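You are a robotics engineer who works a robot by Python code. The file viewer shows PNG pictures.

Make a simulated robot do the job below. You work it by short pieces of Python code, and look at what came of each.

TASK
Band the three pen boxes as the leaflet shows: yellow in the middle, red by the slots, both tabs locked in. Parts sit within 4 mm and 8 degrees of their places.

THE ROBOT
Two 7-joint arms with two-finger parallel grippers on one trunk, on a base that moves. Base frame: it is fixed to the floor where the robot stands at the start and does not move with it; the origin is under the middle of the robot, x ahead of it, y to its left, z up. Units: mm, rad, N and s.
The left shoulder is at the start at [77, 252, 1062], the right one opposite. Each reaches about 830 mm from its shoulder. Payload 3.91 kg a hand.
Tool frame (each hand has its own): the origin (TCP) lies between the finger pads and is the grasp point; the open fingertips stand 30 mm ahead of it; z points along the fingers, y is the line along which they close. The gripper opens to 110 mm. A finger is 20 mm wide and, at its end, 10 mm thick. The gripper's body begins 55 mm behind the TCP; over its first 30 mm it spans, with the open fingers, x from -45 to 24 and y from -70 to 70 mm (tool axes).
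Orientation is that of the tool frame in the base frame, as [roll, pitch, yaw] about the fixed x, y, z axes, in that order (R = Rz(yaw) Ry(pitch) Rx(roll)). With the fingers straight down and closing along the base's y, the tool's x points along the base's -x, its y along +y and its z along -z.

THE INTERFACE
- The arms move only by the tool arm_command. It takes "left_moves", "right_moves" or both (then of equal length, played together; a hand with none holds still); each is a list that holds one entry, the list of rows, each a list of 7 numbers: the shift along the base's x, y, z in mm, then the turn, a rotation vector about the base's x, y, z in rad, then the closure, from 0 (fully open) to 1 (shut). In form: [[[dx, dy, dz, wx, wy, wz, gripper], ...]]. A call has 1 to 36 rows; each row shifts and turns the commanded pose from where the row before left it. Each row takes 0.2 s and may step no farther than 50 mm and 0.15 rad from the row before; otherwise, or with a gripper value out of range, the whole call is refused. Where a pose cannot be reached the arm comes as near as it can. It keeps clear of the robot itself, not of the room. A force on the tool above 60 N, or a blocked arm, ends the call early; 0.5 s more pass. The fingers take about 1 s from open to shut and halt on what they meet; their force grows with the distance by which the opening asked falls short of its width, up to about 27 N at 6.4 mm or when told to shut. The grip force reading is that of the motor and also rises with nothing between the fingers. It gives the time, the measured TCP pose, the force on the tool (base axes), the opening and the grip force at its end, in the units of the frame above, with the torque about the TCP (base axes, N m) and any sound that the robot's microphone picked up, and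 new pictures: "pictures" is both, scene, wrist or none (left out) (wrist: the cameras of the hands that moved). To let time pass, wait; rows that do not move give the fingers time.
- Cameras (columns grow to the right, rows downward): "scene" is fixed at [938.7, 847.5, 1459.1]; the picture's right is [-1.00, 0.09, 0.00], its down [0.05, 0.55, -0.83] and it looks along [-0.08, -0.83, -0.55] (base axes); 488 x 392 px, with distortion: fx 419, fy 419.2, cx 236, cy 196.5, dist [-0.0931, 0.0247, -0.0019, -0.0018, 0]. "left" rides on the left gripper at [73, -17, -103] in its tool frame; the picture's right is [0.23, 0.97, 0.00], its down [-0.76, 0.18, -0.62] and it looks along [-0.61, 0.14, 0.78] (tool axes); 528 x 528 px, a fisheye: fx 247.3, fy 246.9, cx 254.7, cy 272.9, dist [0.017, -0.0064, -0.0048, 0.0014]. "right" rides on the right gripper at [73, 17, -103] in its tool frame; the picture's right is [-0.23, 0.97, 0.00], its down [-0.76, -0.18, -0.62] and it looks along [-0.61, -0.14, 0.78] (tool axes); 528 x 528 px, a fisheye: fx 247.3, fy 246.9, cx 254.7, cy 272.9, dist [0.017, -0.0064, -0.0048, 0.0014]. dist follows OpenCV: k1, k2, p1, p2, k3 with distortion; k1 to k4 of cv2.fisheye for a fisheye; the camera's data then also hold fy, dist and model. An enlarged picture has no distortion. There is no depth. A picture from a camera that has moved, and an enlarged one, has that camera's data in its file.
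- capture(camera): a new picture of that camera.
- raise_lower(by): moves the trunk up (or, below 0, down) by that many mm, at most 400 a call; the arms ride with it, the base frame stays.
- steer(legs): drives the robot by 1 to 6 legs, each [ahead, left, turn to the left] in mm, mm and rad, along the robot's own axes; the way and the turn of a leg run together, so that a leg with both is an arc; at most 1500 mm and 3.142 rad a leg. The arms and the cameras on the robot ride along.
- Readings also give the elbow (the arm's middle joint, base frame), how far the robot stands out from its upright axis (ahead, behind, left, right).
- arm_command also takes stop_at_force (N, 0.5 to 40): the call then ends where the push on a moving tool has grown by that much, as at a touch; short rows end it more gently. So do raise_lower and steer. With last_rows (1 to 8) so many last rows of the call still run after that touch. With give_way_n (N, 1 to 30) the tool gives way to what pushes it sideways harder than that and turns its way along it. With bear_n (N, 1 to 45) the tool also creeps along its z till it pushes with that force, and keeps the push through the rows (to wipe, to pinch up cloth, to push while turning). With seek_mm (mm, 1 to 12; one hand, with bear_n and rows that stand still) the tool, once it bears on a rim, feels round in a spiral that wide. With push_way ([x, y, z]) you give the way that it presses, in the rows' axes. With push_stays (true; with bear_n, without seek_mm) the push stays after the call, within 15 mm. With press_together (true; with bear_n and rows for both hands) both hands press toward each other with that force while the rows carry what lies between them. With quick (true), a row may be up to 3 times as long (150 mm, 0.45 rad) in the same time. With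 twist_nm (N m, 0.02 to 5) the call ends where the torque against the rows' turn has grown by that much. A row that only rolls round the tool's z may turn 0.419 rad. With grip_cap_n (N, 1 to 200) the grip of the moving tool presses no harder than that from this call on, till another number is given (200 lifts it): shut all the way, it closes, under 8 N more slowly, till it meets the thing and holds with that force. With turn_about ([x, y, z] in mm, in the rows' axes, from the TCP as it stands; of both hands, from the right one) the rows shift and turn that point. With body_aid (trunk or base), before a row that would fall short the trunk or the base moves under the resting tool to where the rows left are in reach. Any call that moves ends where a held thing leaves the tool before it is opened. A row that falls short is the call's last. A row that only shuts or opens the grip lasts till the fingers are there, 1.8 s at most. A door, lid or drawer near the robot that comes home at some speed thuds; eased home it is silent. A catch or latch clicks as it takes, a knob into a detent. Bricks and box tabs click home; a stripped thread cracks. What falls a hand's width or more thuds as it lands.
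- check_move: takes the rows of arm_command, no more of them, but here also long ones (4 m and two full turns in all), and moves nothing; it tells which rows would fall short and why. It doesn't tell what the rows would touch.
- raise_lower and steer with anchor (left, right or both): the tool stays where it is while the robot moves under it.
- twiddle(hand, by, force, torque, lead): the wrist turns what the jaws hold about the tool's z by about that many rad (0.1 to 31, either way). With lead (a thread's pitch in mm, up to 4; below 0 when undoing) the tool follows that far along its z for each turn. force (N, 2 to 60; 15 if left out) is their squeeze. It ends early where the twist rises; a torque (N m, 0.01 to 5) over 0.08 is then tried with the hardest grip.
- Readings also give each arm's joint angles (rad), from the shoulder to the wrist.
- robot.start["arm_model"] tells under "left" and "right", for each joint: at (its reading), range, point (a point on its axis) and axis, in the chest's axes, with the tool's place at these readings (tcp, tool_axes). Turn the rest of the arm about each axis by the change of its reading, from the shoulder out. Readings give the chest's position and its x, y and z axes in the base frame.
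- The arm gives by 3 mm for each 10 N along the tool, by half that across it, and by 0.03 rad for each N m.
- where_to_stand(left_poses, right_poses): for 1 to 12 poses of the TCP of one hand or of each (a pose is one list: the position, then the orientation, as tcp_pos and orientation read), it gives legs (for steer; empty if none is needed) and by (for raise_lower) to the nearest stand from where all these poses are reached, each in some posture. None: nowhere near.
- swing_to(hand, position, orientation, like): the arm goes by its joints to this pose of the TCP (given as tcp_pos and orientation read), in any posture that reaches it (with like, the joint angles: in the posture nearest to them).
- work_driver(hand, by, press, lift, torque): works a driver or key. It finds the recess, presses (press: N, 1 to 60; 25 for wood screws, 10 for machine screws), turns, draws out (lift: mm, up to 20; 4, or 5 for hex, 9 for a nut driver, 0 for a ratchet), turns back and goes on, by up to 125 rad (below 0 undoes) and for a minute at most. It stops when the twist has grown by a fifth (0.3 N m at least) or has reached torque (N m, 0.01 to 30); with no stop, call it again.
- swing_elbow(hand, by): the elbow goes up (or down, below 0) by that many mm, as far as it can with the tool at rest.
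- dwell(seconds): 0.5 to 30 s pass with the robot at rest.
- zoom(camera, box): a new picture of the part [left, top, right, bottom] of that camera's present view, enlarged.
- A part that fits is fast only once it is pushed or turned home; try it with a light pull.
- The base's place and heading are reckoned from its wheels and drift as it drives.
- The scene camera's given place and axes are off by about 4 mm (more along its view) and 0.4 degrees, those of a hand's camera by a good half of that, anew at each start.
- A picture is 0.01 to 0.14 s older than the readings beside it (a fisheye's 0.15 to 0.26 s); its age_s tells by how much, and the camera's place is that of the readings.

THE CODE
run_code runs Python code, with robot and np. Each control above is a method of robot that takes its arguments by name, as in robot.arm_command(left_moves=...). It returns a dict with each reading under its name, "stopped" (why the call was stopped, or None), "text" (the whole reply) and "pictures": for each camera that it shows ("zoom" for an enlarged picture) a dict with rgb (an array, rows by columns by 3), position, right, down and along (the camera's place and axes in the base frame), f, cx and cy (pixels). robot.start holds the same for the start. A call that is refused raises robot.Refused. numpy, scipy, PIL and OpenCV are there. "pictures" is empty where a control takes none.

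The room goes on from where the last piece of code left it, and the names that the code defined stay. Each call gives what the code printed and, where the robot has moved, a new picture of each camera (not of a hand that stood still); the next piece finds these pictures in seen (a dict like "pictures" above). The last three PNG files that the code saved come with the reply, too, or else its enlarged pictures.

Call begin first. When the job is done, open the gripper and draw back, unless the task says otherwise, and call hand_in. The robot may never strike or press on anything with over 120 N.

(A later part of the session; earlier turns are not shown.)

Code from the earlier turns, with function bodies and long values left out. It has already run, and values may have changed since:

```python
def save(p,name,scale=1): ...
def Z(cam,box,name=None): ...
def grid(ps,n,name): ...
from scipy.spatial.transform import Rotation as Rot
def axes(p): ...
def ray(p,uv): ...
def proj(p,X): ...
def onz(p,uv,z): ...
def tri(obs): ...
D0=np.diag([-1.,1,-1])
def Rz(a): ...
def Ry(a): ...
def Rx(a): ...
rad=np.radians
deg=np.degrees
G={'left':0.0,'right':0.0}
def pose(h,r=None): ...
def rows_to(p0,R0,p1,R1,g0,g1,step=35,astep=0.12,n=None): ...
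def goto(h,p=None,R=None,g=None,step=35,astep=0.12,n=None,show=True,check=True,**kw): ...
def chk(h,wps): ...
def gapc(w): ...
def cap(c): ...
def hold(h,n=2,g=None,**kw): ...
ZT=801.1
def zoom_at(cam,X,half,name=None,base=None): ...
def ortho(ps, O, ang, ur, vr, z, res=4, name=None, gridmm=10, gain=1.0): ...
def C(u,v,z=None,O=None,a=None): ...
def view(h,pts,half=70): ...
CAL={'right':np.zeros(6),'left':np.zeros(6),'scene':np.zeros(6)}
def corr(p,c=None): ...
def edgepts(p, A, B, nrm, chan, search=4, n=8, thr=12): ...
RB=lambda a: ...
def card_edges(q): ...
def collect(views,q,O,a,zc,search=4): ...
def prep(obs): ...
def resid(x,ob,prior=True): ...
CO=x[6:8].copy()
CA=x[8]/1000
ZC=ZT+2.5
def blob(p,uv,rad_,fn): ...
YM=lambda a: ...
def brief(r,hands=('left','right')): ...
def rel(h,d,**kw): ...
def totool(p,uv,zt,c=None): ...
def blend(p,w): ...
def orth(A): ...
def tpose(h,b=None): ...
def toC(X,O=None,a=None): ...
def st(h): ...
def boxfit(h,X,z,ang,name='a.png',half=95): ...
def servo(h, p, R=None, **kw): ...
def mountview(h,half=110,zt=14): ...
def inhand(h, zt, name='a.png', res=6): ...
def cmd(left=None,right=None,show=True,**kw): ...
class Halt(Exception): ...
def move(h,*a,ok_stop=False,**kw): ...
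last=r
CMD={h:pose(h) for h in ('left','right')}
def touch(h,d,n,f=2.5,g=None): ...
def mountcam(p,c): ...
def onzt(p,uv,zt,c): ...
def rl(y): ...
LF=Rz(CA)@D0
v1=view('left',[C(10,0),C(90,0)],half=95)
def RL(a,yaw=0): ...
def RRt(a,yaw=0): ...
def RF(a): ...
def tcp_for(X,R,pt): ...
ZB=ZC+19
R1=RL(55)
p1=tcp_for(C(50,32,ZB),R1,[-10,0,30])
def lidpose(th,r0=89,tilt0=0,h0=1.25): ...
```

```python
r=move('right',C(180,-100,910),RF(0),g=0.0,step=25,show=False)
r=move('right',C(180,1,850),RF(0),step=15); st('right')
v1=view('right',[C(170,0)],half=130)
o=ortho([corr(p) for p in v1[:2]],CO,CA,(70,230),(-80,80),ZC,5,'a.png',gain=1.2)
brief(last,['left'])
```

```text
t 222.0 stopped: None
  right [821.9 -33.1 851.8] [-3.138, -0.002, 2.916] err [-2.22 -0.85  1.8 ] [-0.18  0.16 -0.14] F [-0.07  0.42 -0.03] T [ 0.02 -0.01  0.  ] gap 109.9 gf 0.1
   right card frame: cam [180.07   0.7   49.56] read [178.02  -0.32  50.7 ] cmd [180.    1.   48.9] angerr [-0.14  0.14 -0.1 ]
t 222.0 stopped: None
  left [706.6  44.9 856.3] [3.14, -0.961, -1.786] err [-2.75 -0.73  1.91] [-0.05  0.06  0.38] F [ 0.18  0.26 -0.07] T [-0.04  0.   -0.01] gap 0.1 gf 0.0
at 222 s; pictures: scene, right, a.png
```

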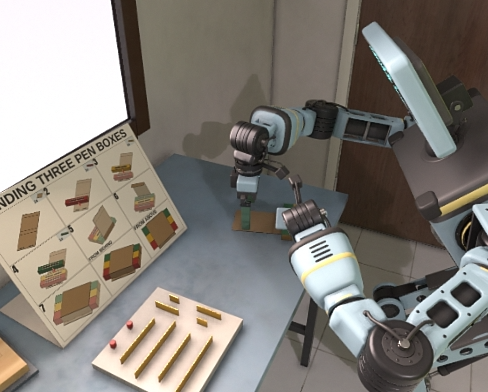

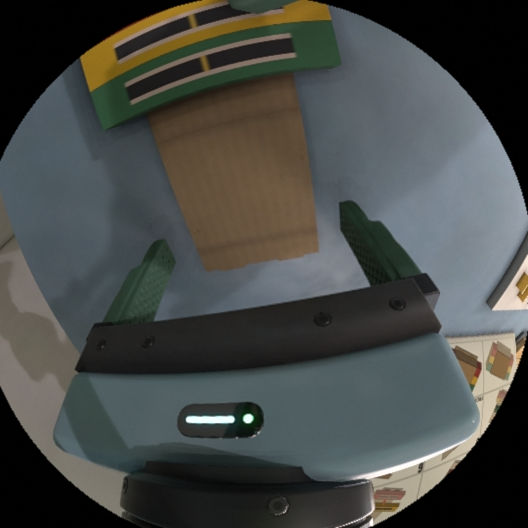

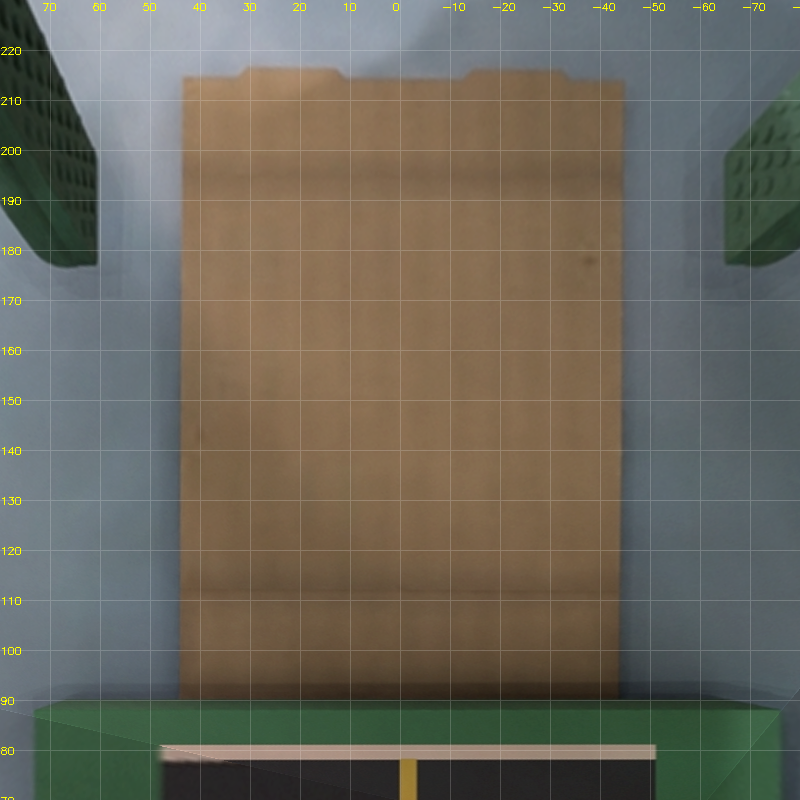

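```python
r=move('right',CMD['right'][0]+Rz(CA)@[0,-0.8,-12],g=gapc(100),step=6); st('right')
touch('right',[0,0,-1],12,f=2.5); st('right')
r=cmd(right=[[0,0,0,0,0,0,gapc(w)] for w in (97,94,91,88,85,82,82,82)],grip_cap_n=10); st('right')
v1=view('right',[C(170,0)],half=130); save(v1[1],'a.png',2)
```

```text
t 223.3 stopped: None
  right [823.1 -34.8 839. ] [-3.14, -0.003, 2.915] err [-0.84 -1.77  1.  ] [-0.05  0.19 -0.2 ] F [ 0.16 -0.26  0.2 ] T [ 0.04  0.01 -0.03] gap 99.7 gf 0.1
   right card frame: cam [178.96  -0.96  38.44] read [179.57  -1.72  37.9 ] cmd [180.    0.2  36.9] angerr [-0.05  0.17 -0.27]
touch: stopped in row 11 (right hand): the force on the tool change
t 226.7 stopped: None
  right [822.2 -33.3 829.8] [3.142, -0.003, 2.915] err [0. 0. 0.] [ 0.02  0.17 -0.2 ] F [-0.2  -0.15  0.52] T [ 0.02  0.06 -0.01] gap 99.6 gf 0.1
   right card frame: cam [178.6   -0.93  29.26] read [178.36  -0.45  28.7 ] cmd [178.36  -0.45  28.7 ] angerr [ 0.03  0.1  -0.24]
t 229.8 stopped: None
  right [822.2 -33.1 829.8] [3.142, -0.003, 2.915] err [0.  0.2 0. ] [ 0.02  0.17 -0.2 ] F [ 0.02 -0.02  0.  ] T [-0.02  0.01  0.03] gap 89.4 gf 7.7
   right card frame: cam [178.6   -0.76  29.26] read [178.32  -0.26  28.7 ] cmd [178.36  -0.45  28.7 ] angerr [ 0.06  0.08 -0.23]
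at 230 s; pictures: scene, right, a.png
```

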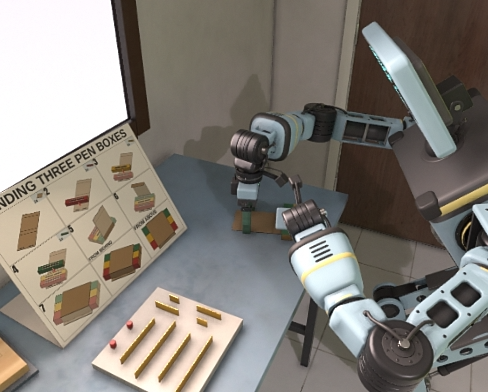

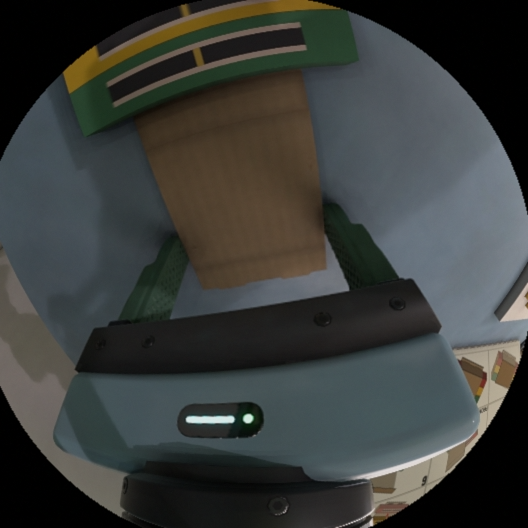

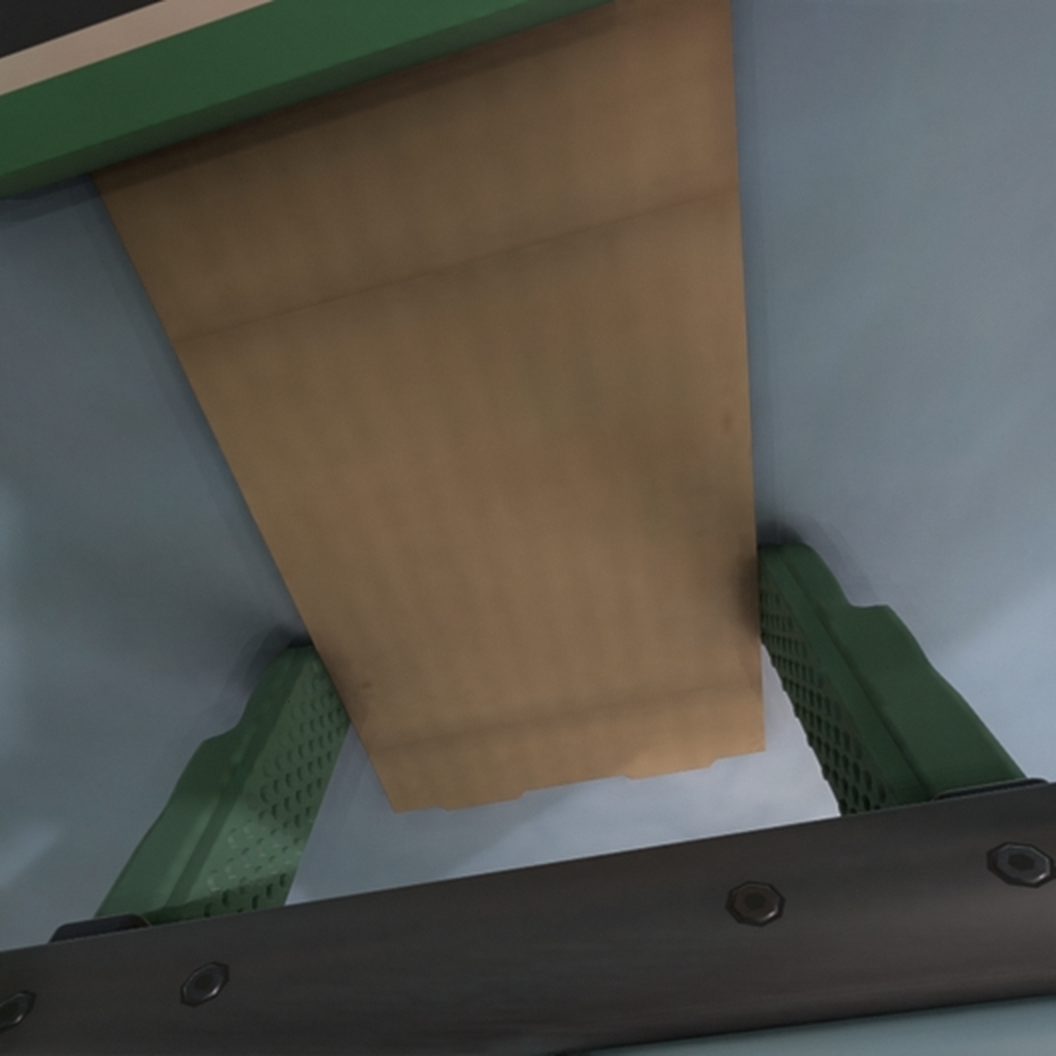

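```python
touch('left',[0,0,-1],14,f=2.5); st('left')
for i in range(8):
    r=cmd(left=[[0,0,-0.7,0,0,0,1.0]]+[[0,0,0,0,0,0,1.0]]*4,show=False); f=np.array(r['left_mean force']); print(f,r['left_tcp_pos'])
    if f[2]>9: break
VAX=Rz(CA)@np.array([0,1.,0])
def arc(h,piv,dth,n,shift=(0,0,0),g=None,settle=4,show=True,**kw):
    # turn the hand about a line along the card's v through piv; positive lifts the far end toward the robot
    p0,R0=CMD[h]; g=G[h] if g is None else g; rows=[]; pp=p0; w=-VAX*rad(dth)/n
    for i in range(1,n+1):
        p=piv+Rot.from_rotvec(w*i).apply(p0-piv)+np.array(shift)*i/n; rows.append([*(p-pp).tolist(),*w.tolist(),float(g)]); pp=p
    r=cmd(**{h:rows+[[0,0,0,0,0,0,float(g)]]*settle},show=False,**kw)
    if show or r['stopped']: rep(r)
    if r['stopped']: raise Halt(r['stopped'])
    return r
def rep(r=None):
    r=r or last; Rc=Rz(CA).T
    for h in ('left','right'):
        print('  ',h,'pos',toC(r[h+'_tcp_pos']),'F(uvw)',Rc@np.array(r.get(h+'_mean force',r[h+'_force'])),'T',Rc@np.array(r[h+'_wrist_torque']),'gap',r[h+'_finger_gap'],r[h+'_grasp_force'])
    for l in r['text'].split('\n'):
        if not any(l.startswith(s) for s in ('time','left_','right_','trunk travel','robot x','stands out','chest ','right joints allow','left joints allow')): print('  >',l)
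PIV=C(92,0,0); PIV[2]=CMD['right'][0][2]-30+2.0
r=arc('right',PIV,5,4); r=arc('right',PIV,5,4)
s=Z('scene',[215,175,305,247],'a.png')
b=cap('left'); zl=Z('left',[30,110,290,370],'b.png')
```

```text
touch: stopped in row 14 (left hand): the force on the tool changed
t 234.0 stopped: None
  left [707.4  44.5 845. ] [3.14, -0.961, -1.786] err [ 0.  -0.1  0. ] [-0.05  0.06  0.38] F [-0.17  0.02  0.67] T [-0.01 -0.01 -0.02] gap 0.1 gf 0.1
   left card frame: cam [49.14 49.9  44.44] read [49.19 50.02 43.9 ] cmd [49.17 50.12 43.9 ] angerr [0.   0.04 0.37]
[0.17 0.32 2.19] [707.4, 44.6, 844.8]
[0.36 0.01 4.67] [707.4, 44.6, 844.7]
[ 0.06 -0.15  4.84] [707.4, 44.6, 844.7]
[-0.14 -0.03  4.39] [707.4, 44.6, 844.7]
[-0.37 -0.05  6.6 ] [707.4, 44.6, 844.5]
[-0.33  0.21  8.14] [707.6, 44.2, 845.1]
[0.18 0.21 8.73] [708.1, 45.0, 846.1]
[-0.21  0.2  10.56] [708.2, 45.0, 846.0]
   left pos [49.96 50.71 44.9 ] F(uvw) [-0.12  0.31 10.05] T [-0.22  0.02  0.03] gap 0.1 0.0
   right pos [174.82  -0.64  37.4 ] F(uvw) [ 0.61  0.7  -1.13] T [-0.08 -0.12  0.01] gap 89.4 7.7
   left pos [49.96 50.71 44.9 ] F(uvw) [-0.12  0.07 10.25] T [-0.21  0.   -0.01] gap 0.1 0.0
   right pos [171.55  -0.25  44.7 ] F(uvw) [ 0.54  0.41 -1.01] T [-0.01 -0.07 -0.01] gap 89.4 7.9
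at 247 s; pictures: scene, right, left, a.png, b.png
```

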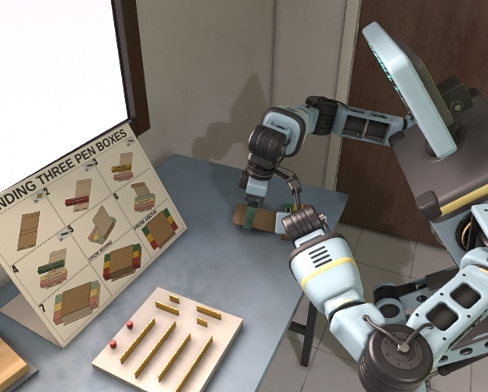

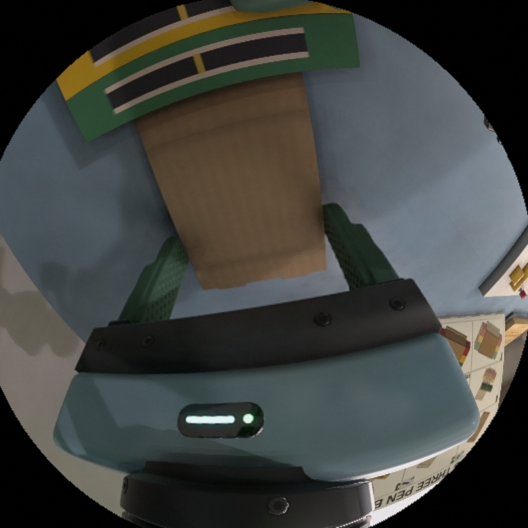

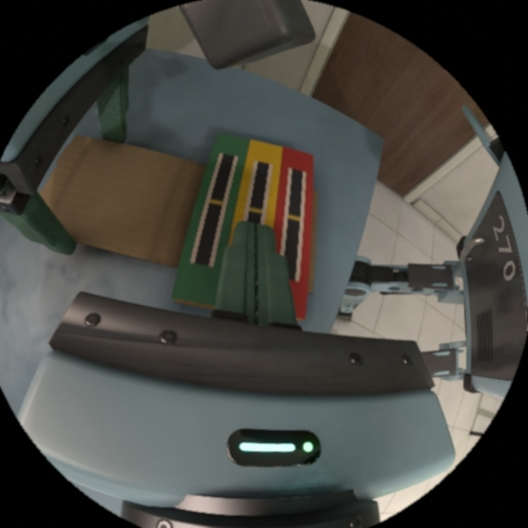

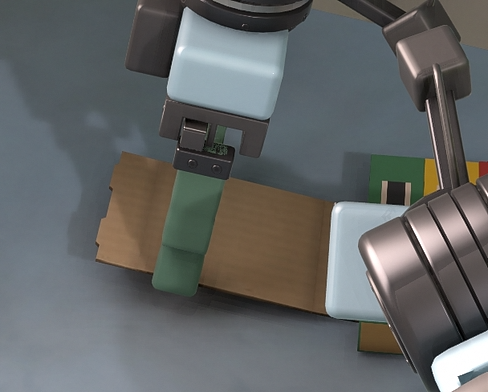

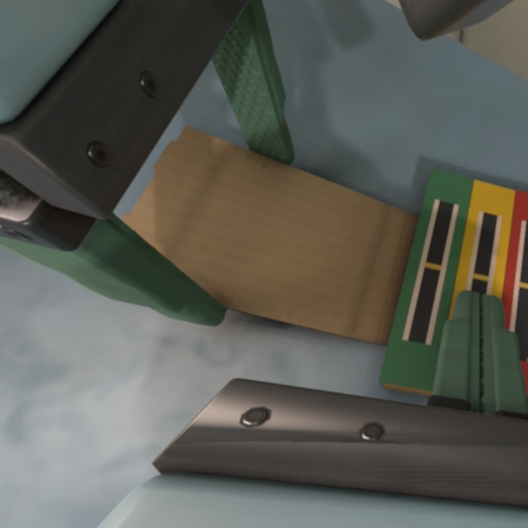

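```python
TH=10
for i in range(3):
    r=arc('right',PIV,10,6); TH+=10
    if np.linalg.norm(r['right_mean force'])>8 or r['right_finger_gap']<87: break
print(TH)
s=Z('scene',[215,165,315,245],'a.png')
zl=Z('left',[30,110,290,370],'b.png')
```

```text
left pos [49.84 50.79 44.9 ] F(uvw) [ 0.02 -0.22 10.26] T [-0.2  -0.01 -0.01] gap 0.1 0.0
   right pos [163.3    0.85  55.6 ] F(uvw) [-1.17  0.26 -1.42] T [-0.19  0.06  0.01] gap 89.4 8.2
   left pos [49.96 50.71 44.9 ] F(uvw) [-0.32 -0.17 10.28] T [-0.23 -0.02 -0.02] gap 0.1 0.1
   right pos [151.54  -0.18  69.  ] F(uvw) [-0.26  1.15 -1.48] T [-0.49 -0.02  0.05] gap 89.5 8.2
   left pos [49.96 50.71 44.9 ] F(uvw) [0.06 0.26 9.91] T [-0.18 -0.01  0.02] gap 0.1 0.0
   right pos [139.81  -0.48  78.6 ] F(uvw) [-2.44  0.48 -2.82] T [-0.04  0.11  0.02] gap 89.4 8.1
40
at 254 s; pictures: scene, right, a.png, b.png
```

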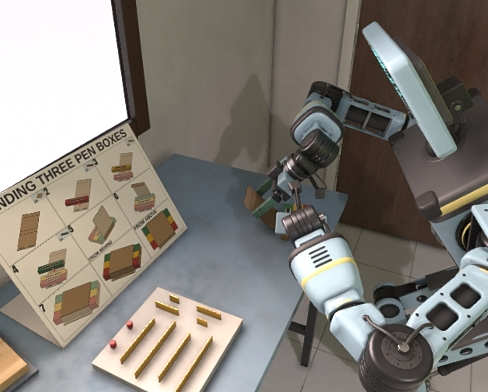

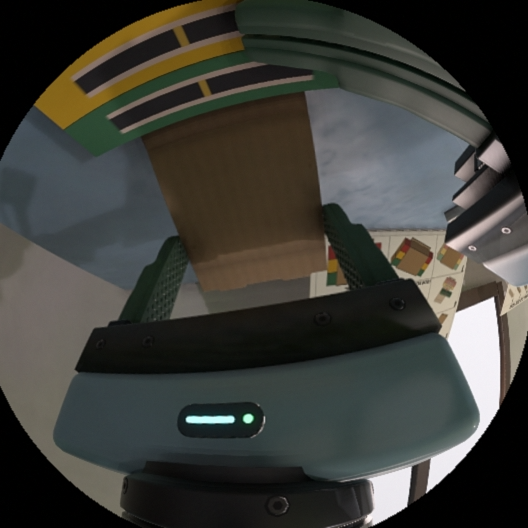

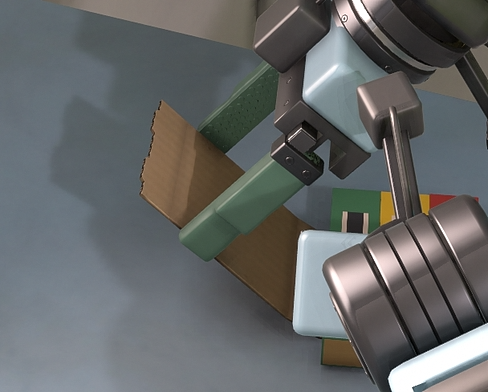

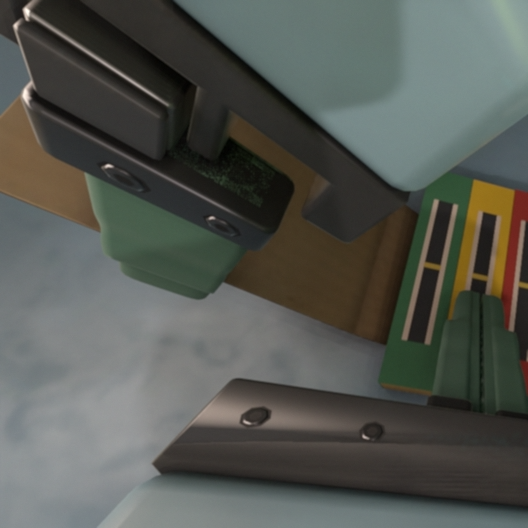

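```python
def radial(th): return Rz(CA)@np.array([np.cos(rad(th)),0,np.sin(rad(th))])
for i in range(3):
    fr=np.array(last['right_mean force'])@radial(TH)
    sh=radial(TH+5)*np.clip(fr*0.25,-1,1)
    r=arc('right',PIV,10,6,shift=sh); TH+=10; PIV=PIV+sh
    print(TH,'radial force',np.array(r['right_mean force'])@radial(TH),'tangential',np.array(r['right_mean force'])@radial(TH+90))
    if np.linalg.norm(r['right_mean force'])>8 or r['right_finger_gap']<87: break
s=Z('scene',[225,160,335,248],'a.png')
```

```text
left pos [50.04 50.83 44.9 ] F(uvw) [ 0.09  0.12 10.52] T [-0.18 -0.04  0.  ] gap 0.1 0.1
   right pos [125.96  -0.44  84.  ] F(uvw) [ 0.56  1.38 -0.84] T [-0.07  0.   -0.05] gap 89.4 7.9
50 radial force -0.2841233511944463 tangential -0.9682029900368585
   left pos [49.94 50.81 44.9 ] F(uvw) [ 0.17  0.02 10.27] T [-0.18 -0.03  0.03] gap 0.1 0.2
   right pos [109.89   0.32  90.2 ] F(uvw) [ 0.79  0.9  -0.79] T [-0.31 -0.04  0.11] gap 89.4 8.0
60 radial force -0.2886022877103832 tangential -1.0801261745050053
   left pos [49.94 50.81 44.9 ] F(uvw) [-0.01 -0.24  9.95] T [-0.16  0.04 -0.01] gap 0.1 0.2
   right pos [93.41 -0.24 90.5 ] F(uvw) [1.02 1.43 0.58] T [-0.07 -0.07 -0.03] gap 89.4 8.0
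70 radial force 0.8934443767560427 tangential -0.7589116985813449
at 261 s; pictures: scene, right, a.png
```

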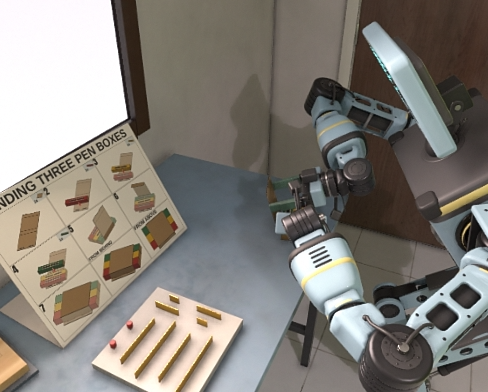

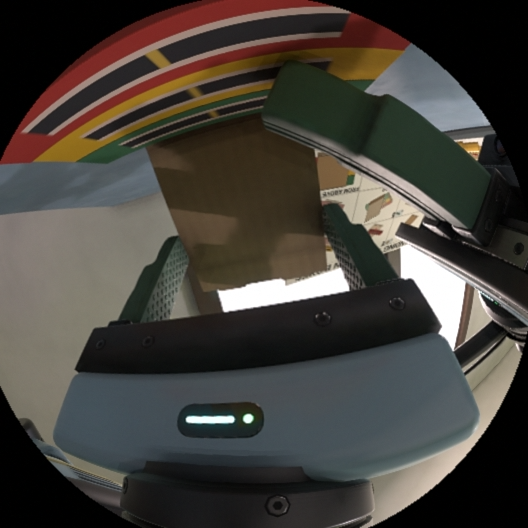

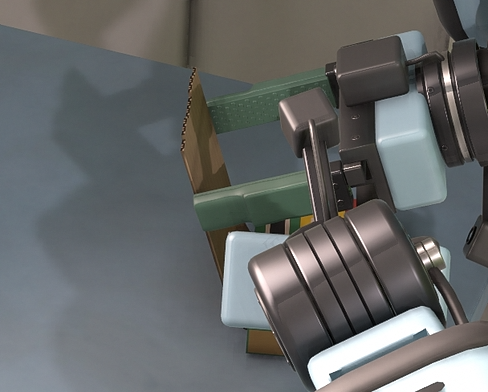

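```python
r=cmd(right=[[0,0,0,0,0,0,gapc(w)] for w in (86,90,93,96,96,96,96)],show=False); rep()
r=rel('right',Rz(CA)@[-15,0,25],step=8,show=False)
r=move('right',C(60,-120,960),RF(40),step=20,astep=0.08,show=False); rep()
s=Z('scene',[215,160,325,248],'a.png')
bl=view('left',[C(140,0,850)],half=120); save(bl[1],'b.png',2); save(bl[0],'c.png')
```

```text
left pos [49.86 50.69 44.9 ] F(uvw) [-0.09  0.23 10.14] T [-0.2  -0.01  0.01] gap 0.1 0.0
   right pos [94.05  0.11 91.1 ] F(uvw) [ 0.28 -0.03  0.07] T [0.03 0.01 0.02] gap 96.2 0.1
   left pos [49.94 50.81 44.9 ] F(uvw) [ 0.1   0.16 10.33] T [-0.23 -0.02 -0.01] gap 0.1 0.0
   right pos [  59.21 -118.43  158.9 ] F(uvw) [-0.   -0.04 -0.08] T [ 0.02 -0.02  0.  ] gap 96.2 0.0
at 268 s; pictures: scene, right, a.png, b.png, c.png
```

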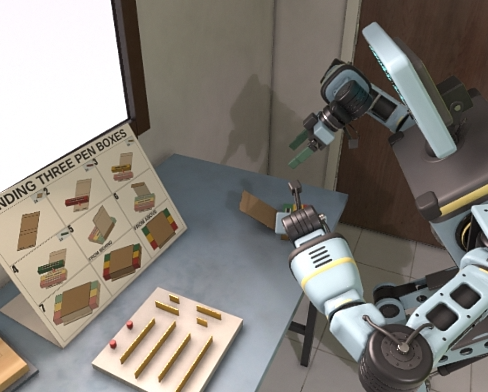

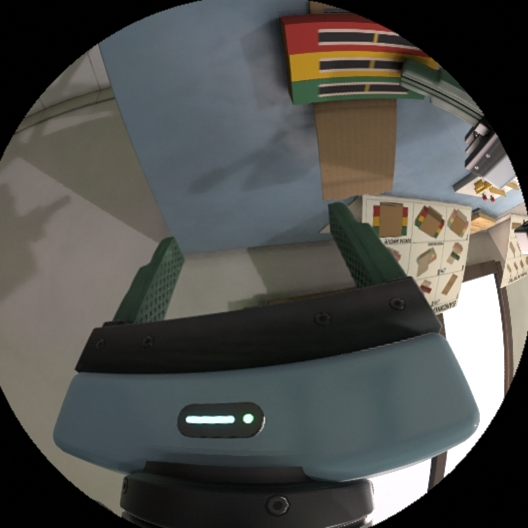

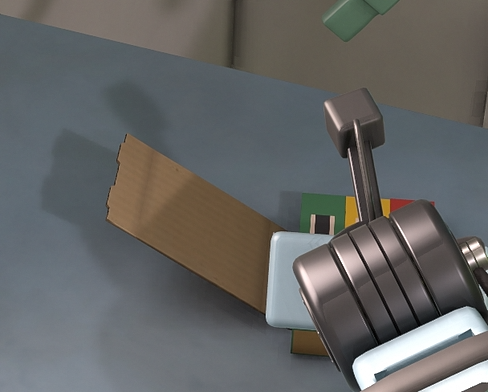

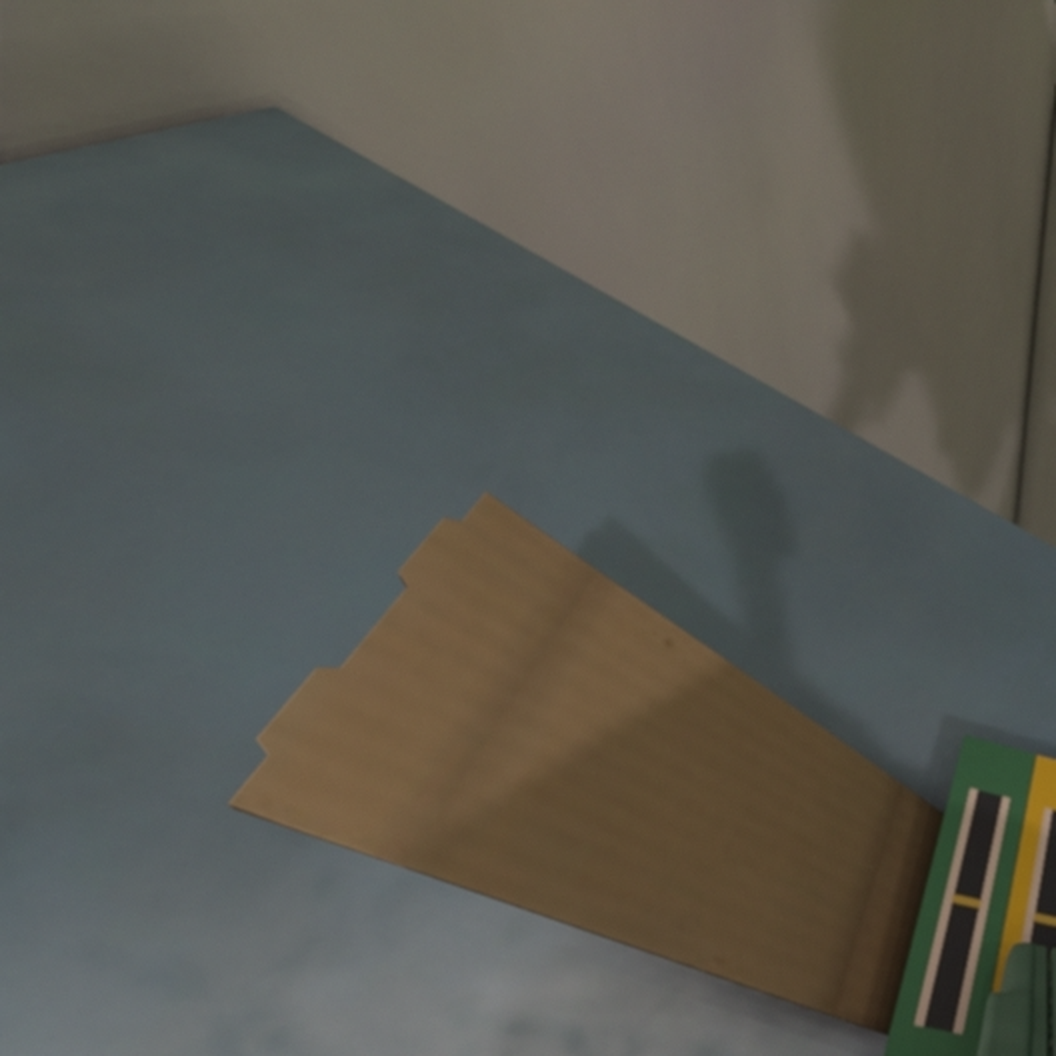

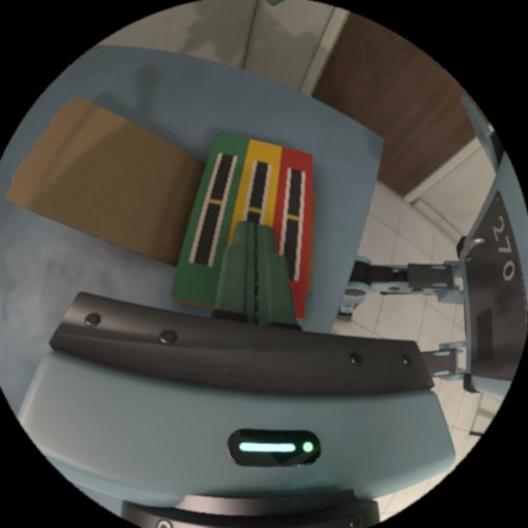

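```python
def onv(p,uv,v):
    o,d=ray(p,uv); oc=toC(o); dc=Rz(CA).T@d; return oc+dc*(v-oc[1])/dc[1]
pl=corr(bl[1])
for n,uv,v in [('end R',(486,492),-44.4),('cr3 R',(596,568),-44.4),('cr2 R',(897,783),-44.4),('end L',(231,803),44.4),('cr3 L',(420,862),44.4),('cr2 L',(836,1013),44.4)]:
    X=onv(pl,np.array(uv)/2,v); print(n,X,'r',np.hypot(X[0]-91.5,X[2]-2.5),'ang',deg(np.arctan2(X[2]-2.5,X[0]-91.5)))
br=view('right',[C(160,0,850)],half=90); save(br[1],'a.png',2)
```

```text
end R [195.23 -44.4   68.11] r 122.7396737269117 ang 32.31259338363618
cr3 R [178.96 -44.4   58.24] r 103.71646368266505 ang 32.50994933948146
cr2 R [110.13 -44.4   13.09] r 21.42712311918743 ang 29.6141869880274
end L [193.92  44.4   69.06] r 122.14344889852346 ang 33.01784947715264
cr3 L [173.65  44.4   61.05] r 100.88394671385485 ang 35.479273936819155
cr2 L [107.76  44.4   15.43] r 20.776010647730857 ang 38.503645102858094
at 268 s; pictures: a.png
```

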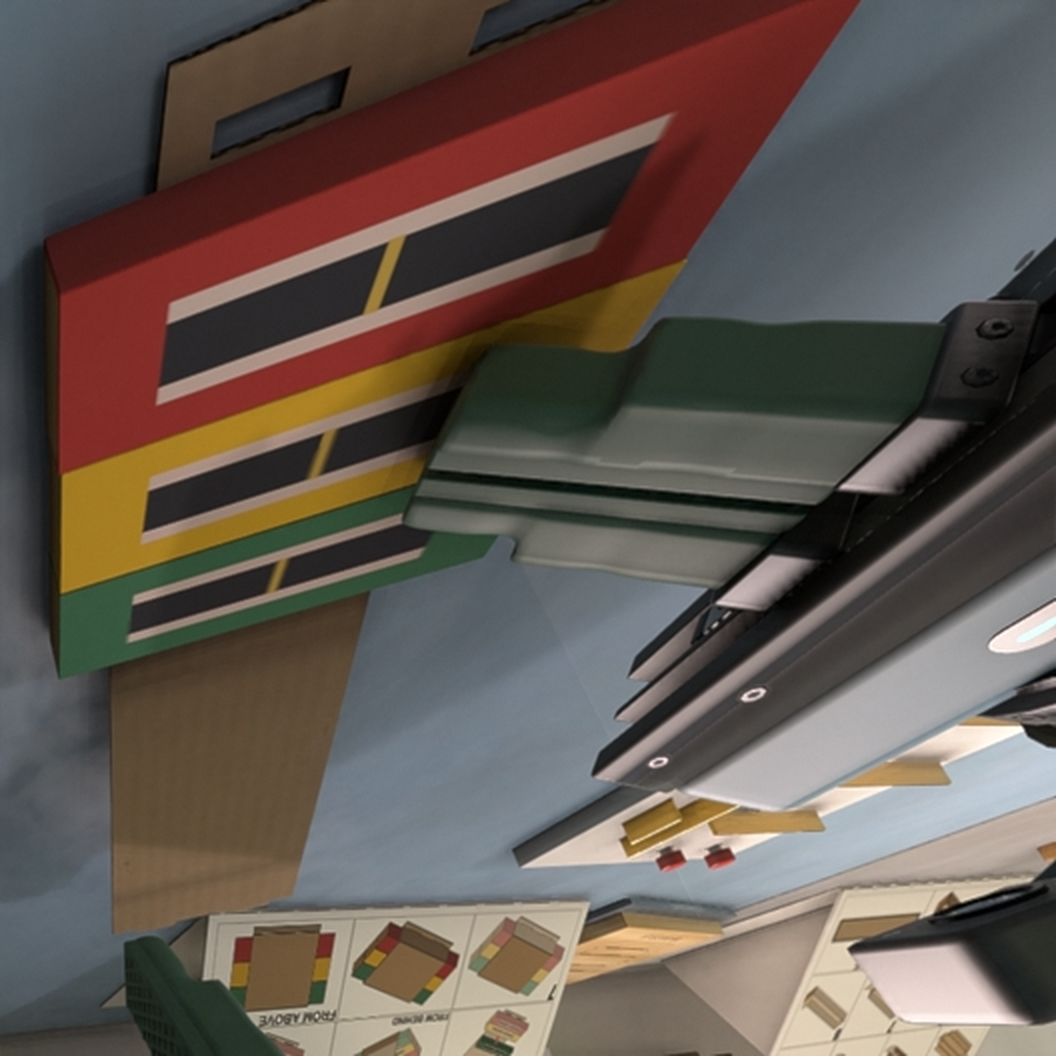

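```python
r=move('right',C(150,-60,940),RF(0),g=0.0,step=20,astep=0.08,show=False)
r=move('right',C(163,0,915),RF(0),step=15,show=False); st('right')
r=servo('right',C(163,-0.5,866),RF(0),step=8,show=False); st('right'); rep()
v1=view('right',[C(160,0,850)],half=140); save(v1[1],'a.png',2)
pr=corr(v1[1])
```

```text
right card frame: cam [164.11   0.34 113.15] read [162.78  -0.91 113.2 ] cmd [163.   -0.  113.9] angerr [-0.09 -0.43  0.01]
   right card frame: cam [161.33   0.26  65.87] read [163.31   0.34  65.7 ] cmd [162.42  -0.34  65.63] angerr [-0.1  -0.44 -0.04]
   left pos [49.86 50.69 44.9 ] F(uvw) [ 0.2   0.01 10.43] T [-0.21  0.    0.  ] gap 0.1 0.0
   right pos [163.31   0.34  65.7 ] F(uvw) [ 0.19  0.08 -0.41] T [0.03 0.02 0.01] gap 110.5 0.1
at 274 s; pictures: scene, right, a.png
```

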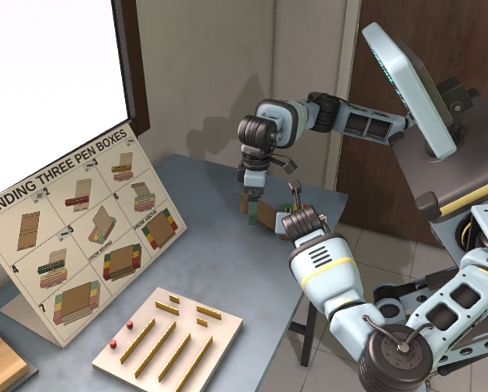

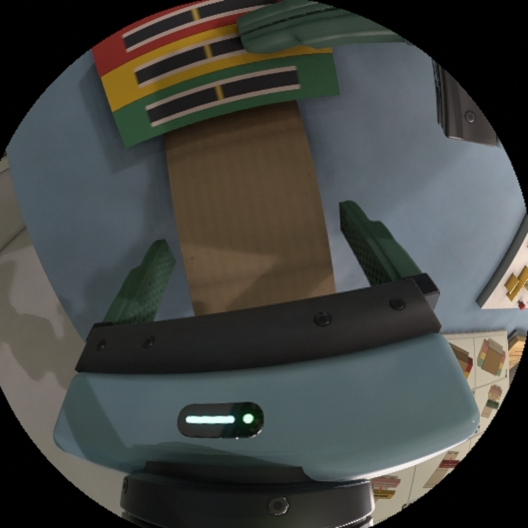

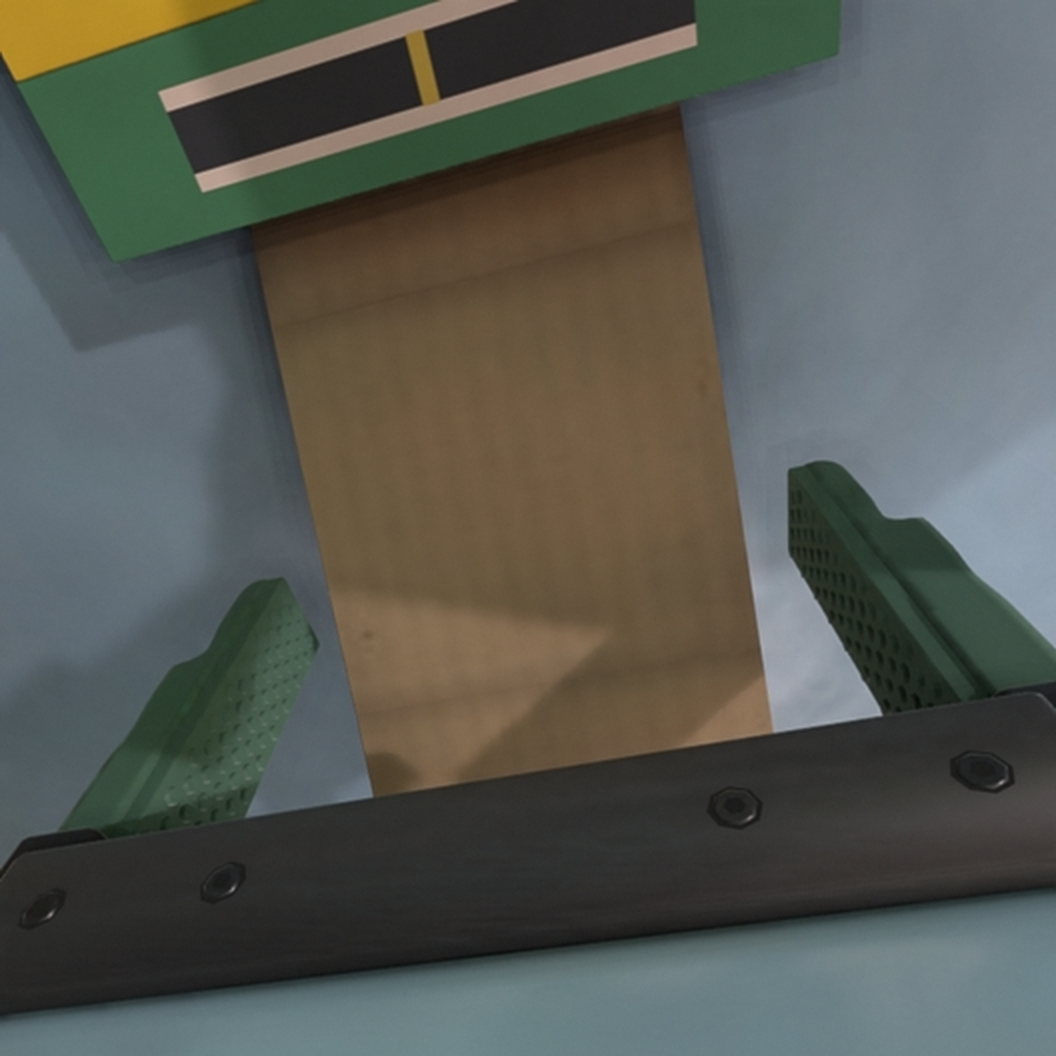

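```python
def pairsolve(pc,uvA,uvB,W=88.8,ax=np.array([0,1.,0])):
    o,dA=ray(pc,uvA); _,dB=ray(pc,uvB)
    t=np.linalg.lstsq(np.c_[-dA,dB],W*ax,rcond=None)[0]; return o+dA*t[0],o+dB*t[1]
pm=mountcam(v1[1],CAL['right'])
for a,b in (((274,326),(694,218)),((357,716),(762,654))):
    A_,B_=pairsolve(pm,np.array(a)/2,np.array(b)/2); print(A_,B_,(A_+B_)/2)
for uv in ((277,578),(790,470)): print(onzt(v1[1],np.array(uv)/2,30,CAL['right']))
```

```text
[ 55.51 -43.97  55.29] [54.87 44.83 55.21] [55.19  0.43 55.25]
[-16.13 -44.56   9.1 ] [-17.77  44.19   7.77] [-16.95  -0.18   8.43]
[ 10.68 -57.43  30.  ]
[10.54 56.08 30.  ]
at 274 s; pictures: none, as the robot has not moved
```

```python
r=rel('right',VAX*0.6,show=False)
r=cmd(right=[[0,0,0,0,0,0,gapc(w)] for w in (104,99,95,91,88,85,82,82,82)],grip_cap_n=10,show=False); rep()
pt,_=st('right')
off=CMD['right'][0]-(0.5*pt+0.5*pose('right')[0])
PIV=C(91.5,0,ZT+1.25)+off; TH=33
for d in (12,10,10,10,10):
    fr=np.array(last['right_mean force'])@radial(TH)
    sh=radial(TH+5)*np.clip(fr*0.25,-1,1)
    r=arc('right',PIV,d,6,shift=sh); TH+=d; PIV=PIV+sh
    print(TH,'radial force',np.array(r['right_mean force'])@radial(TH),'tangential',np.array(r['right_mean force'])@radial(TH+90))
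    if np.linalg.norm(r['right_mean force'])>8 or r['right_finger_gap']<87: break
s=Z('scene',[225,160,335,248],'a.png'); save(cap('left'),'b.png',1.5)
```

```text
left pos [49.96 50.71 44.9 ] F(uvw) [-0.05  0.09 10.64] T [-0.21  0.    0.  ] gap 0.1 0.0
   right pos [162.59  -0.54  64.5 ] F(uvw) [ 0.65 -0.04  0.41] T [-0.06 -0.12 -0.07] gap 89.2 8.1
   right card frame: cam [163.    -0.5   65.52] read [162.59  -0.54  64.5 ] cmd [162.42   0.26  65.63] angerr [-0.13 -0.08  0.  ]
   left pos [49.96 50.71 44.9 ] F(uvw) [ 0.1  -0.45 10.46] T [-0.19 -0.   -0.05] gap 0.1 0.1
   right pos [147.33   0.71  80.2 ] F(uvw) [-0.66 -0.63 -1.57] T [ 0.03  0.07 -0.03] gap 89.2 8.4
45 radial force -1.5745167330442575 tangential -0.6457985598815018
   left pos [49.96 50.71 44.9 ] F(uvw) [ 0.05  0.03 10.68] T [-0.16 -0.03  0.03] gap 0.1 0.1
   right pos [133.13   0.05  87.8 ] F(uvw) [-1.3   0.35 -4.09] T [ 0.03 -0.07 -0.02] gap 89.2 8.0
55 radial force -4.095914782542573 tangential -1.2811248616165534
   left pos [50.08 50.64 44.9 ] F(uvw) [-0.12 -0.12 10.29] T [-0.21 -0.02 -0.02] gap 0.1 0.0
   right pos [116.08   0.19  92.9 ] F(uvw) [ 1.22 -0.41 -1.27] T [ 0.07 -0.09  0.02] gap 89.2 8.2
65 radial force -0.6350097779406731 tangential -1.6432931472186614
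   left pos [50.04 50.83 44.9 ] F(uvw) [ 0.27 -0.08 10.22] T [-0.16  0.    0.01] gap 0.1 0.1
   right pos [100.14   0.36  97.  ] F(uvw) [ 1.23 -0.04 -0.76] T [-0.23 -0.05 -0.01] gap 89.2 8.3
75 radial force -0.4159905442395407 tangential -1.3839166653485733
   left pos [50.06 50.73 44.9 ] F(uvw) [ 0.08  0.23 10.58] T [-0.2  -0.01  0.01] gap 0.1 0.1
   right pos [85.33 -0.33 96.  ] F(uvw) [ 0.74  0.07 -1.86] T [-0.01  0.05 -0.03] gap 89.2 8.2
85 radial force -1.7880967532470056 tangential -0.9030672249349165
at 290 s; pictures: scene, right, a.png, b.png
```

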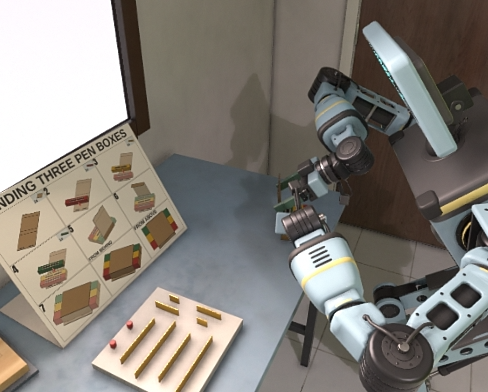

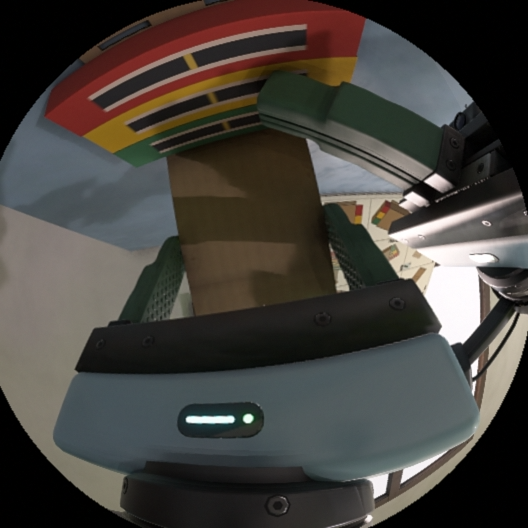

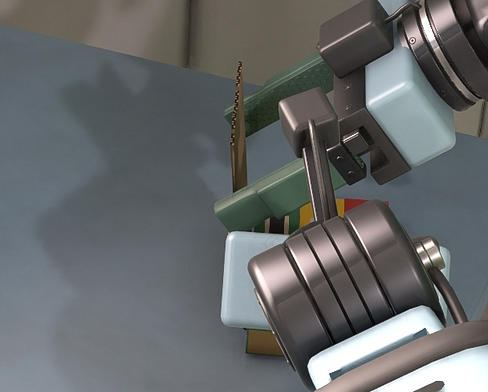

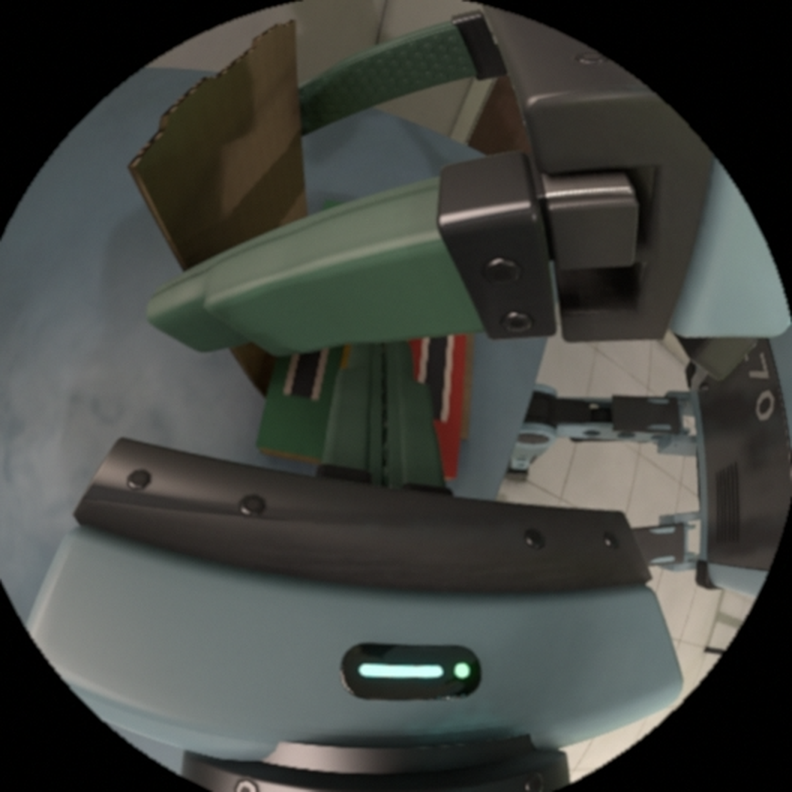

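```python
r=arc('right',PIV,6,4,shift=radial(88)*-0.4); TH+=6; PIV=PIV+radial(88)*-0.4
PIV2=PIV+np.array([0,0,21.5])
r=arc('right',PIV2,8,5); TH+=8
r=arc('right',PIV2,7,5); TH+=7
s=Z('scene',[225,160,335,248],'a.png'); save(cap('left'),'b.png',1.5)
```

```text
left pos [50.04 50.83 44.9 ] F(uvw) [-0.08 -0.07 11.06] T [-0.21 -0.03  0.01] gap 0.1 0.1
   right pos [73.26  2.26 94.6 ] F(uvw) [ 0.99 -0.27 -1.7 ] T [-0.28 -0.   -0.3 ] gap 89.2 8.3
   left pos [49.96 50.71 44.9 ] F(uvw) [ 0.12  0.39 11.06] T [-0.19 -0.01 -0.02] gap 0.1 0.0
   right pos [65.12 -0.3  92.4 ] F(uvw) [-0.59  0.54 -1.37] T [-0.06  0.11  0.  ] gap 89.2 8.0
   left pos [49.96 50.71 44.9 ] F(uvw) [-0.19  0.06 10.76] T [-0.21 -0.05  0.01] gap 0.1 0.0
   right pos [55.07  0.6  87.9 ] F(uvw) [-0.31  0.52 -1.49] T [-0.01  0.16  0.  ] gap 89.2 8.1
at 297 s; pictures: scene, right, a.png, b.png
```

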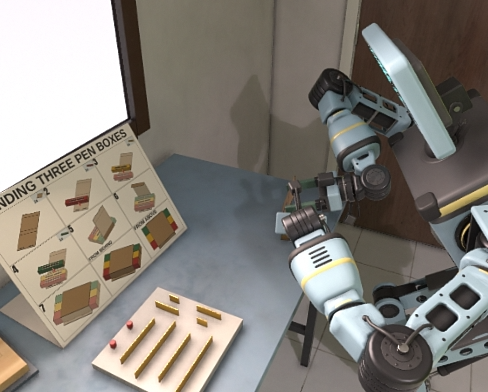

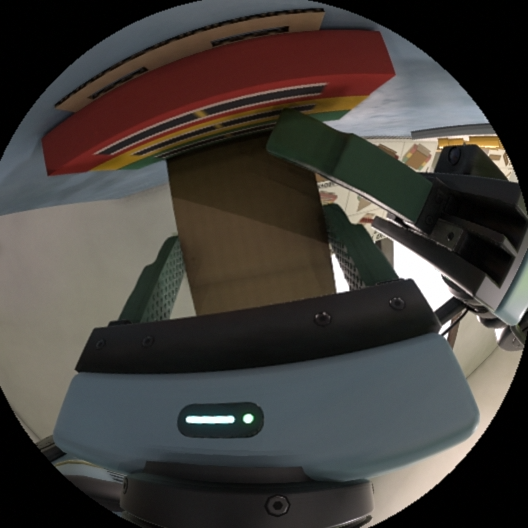

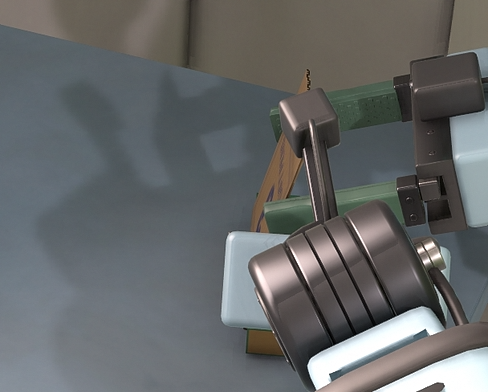

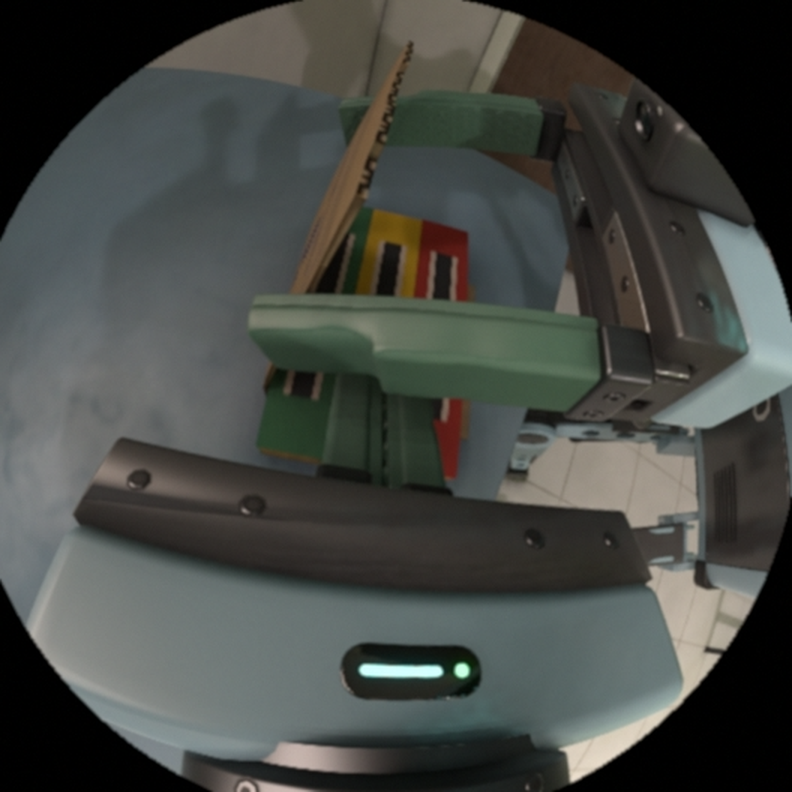

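```python
r=arc('right',PIV2,-15,8,show=False); r=arc('right',PIV,-22,10); TH-=37
r=cmd(right=[[0,0,0,0,0,0,gapc(w)] for w in (86,90,94,98,100,100,100)],show=False); rep()
r=rel('right',-CMD['right'][1][:,2]*60+[0,0,15],step=10,show=False)
r=move('right',C(80,-130,960),RF(20),step=20,astep=0.08,show=False); rep()
s=Z('scene',[215,160,325,248],'a.png')
bl=view('left',[C(120,0,865)],half=130); save(bl[1],'b.png',2)
```

```text
left pos [49.91 50.49 44.9 ] F(uvw) [-0.05 -0.29 10.29] T [-0.21  0.01 -0.04] gap 0.1 0.0
   right pos [110.05  -0.36  95.9 ] F(uvw) [ 0.99 -2.06  2.15] T [ 0.08 -0.05  0.01] gap 89.2 7.6
   left pos [49.96 50.71 44.9 ] F(uvw) [-0.04  0.03 10.91] T [-0.21 -0.03  0.02] gap 0.1 0.0
   right pos [111.26   1.55  93.4 ] F(uvw) [ 0.25 -0.39  0.74] T [ 0.04 -0.03  0.01] gap 100.0 0.0
   left pos [49.87 51.1  44.9 ] F(uvw) [-0.09 -0.2  10.21] T [-0.17  0.03  0.  ] gap 0.1 0.0
   right pos [  79.3  -130.59  158.8 ] F(uvw) [ 0.09 -0.36  0.22] T [-0.01 -0.03  0.01] gap 100.0 0.0
at 308 s; pictures: scene, right, a.png, b.png
```

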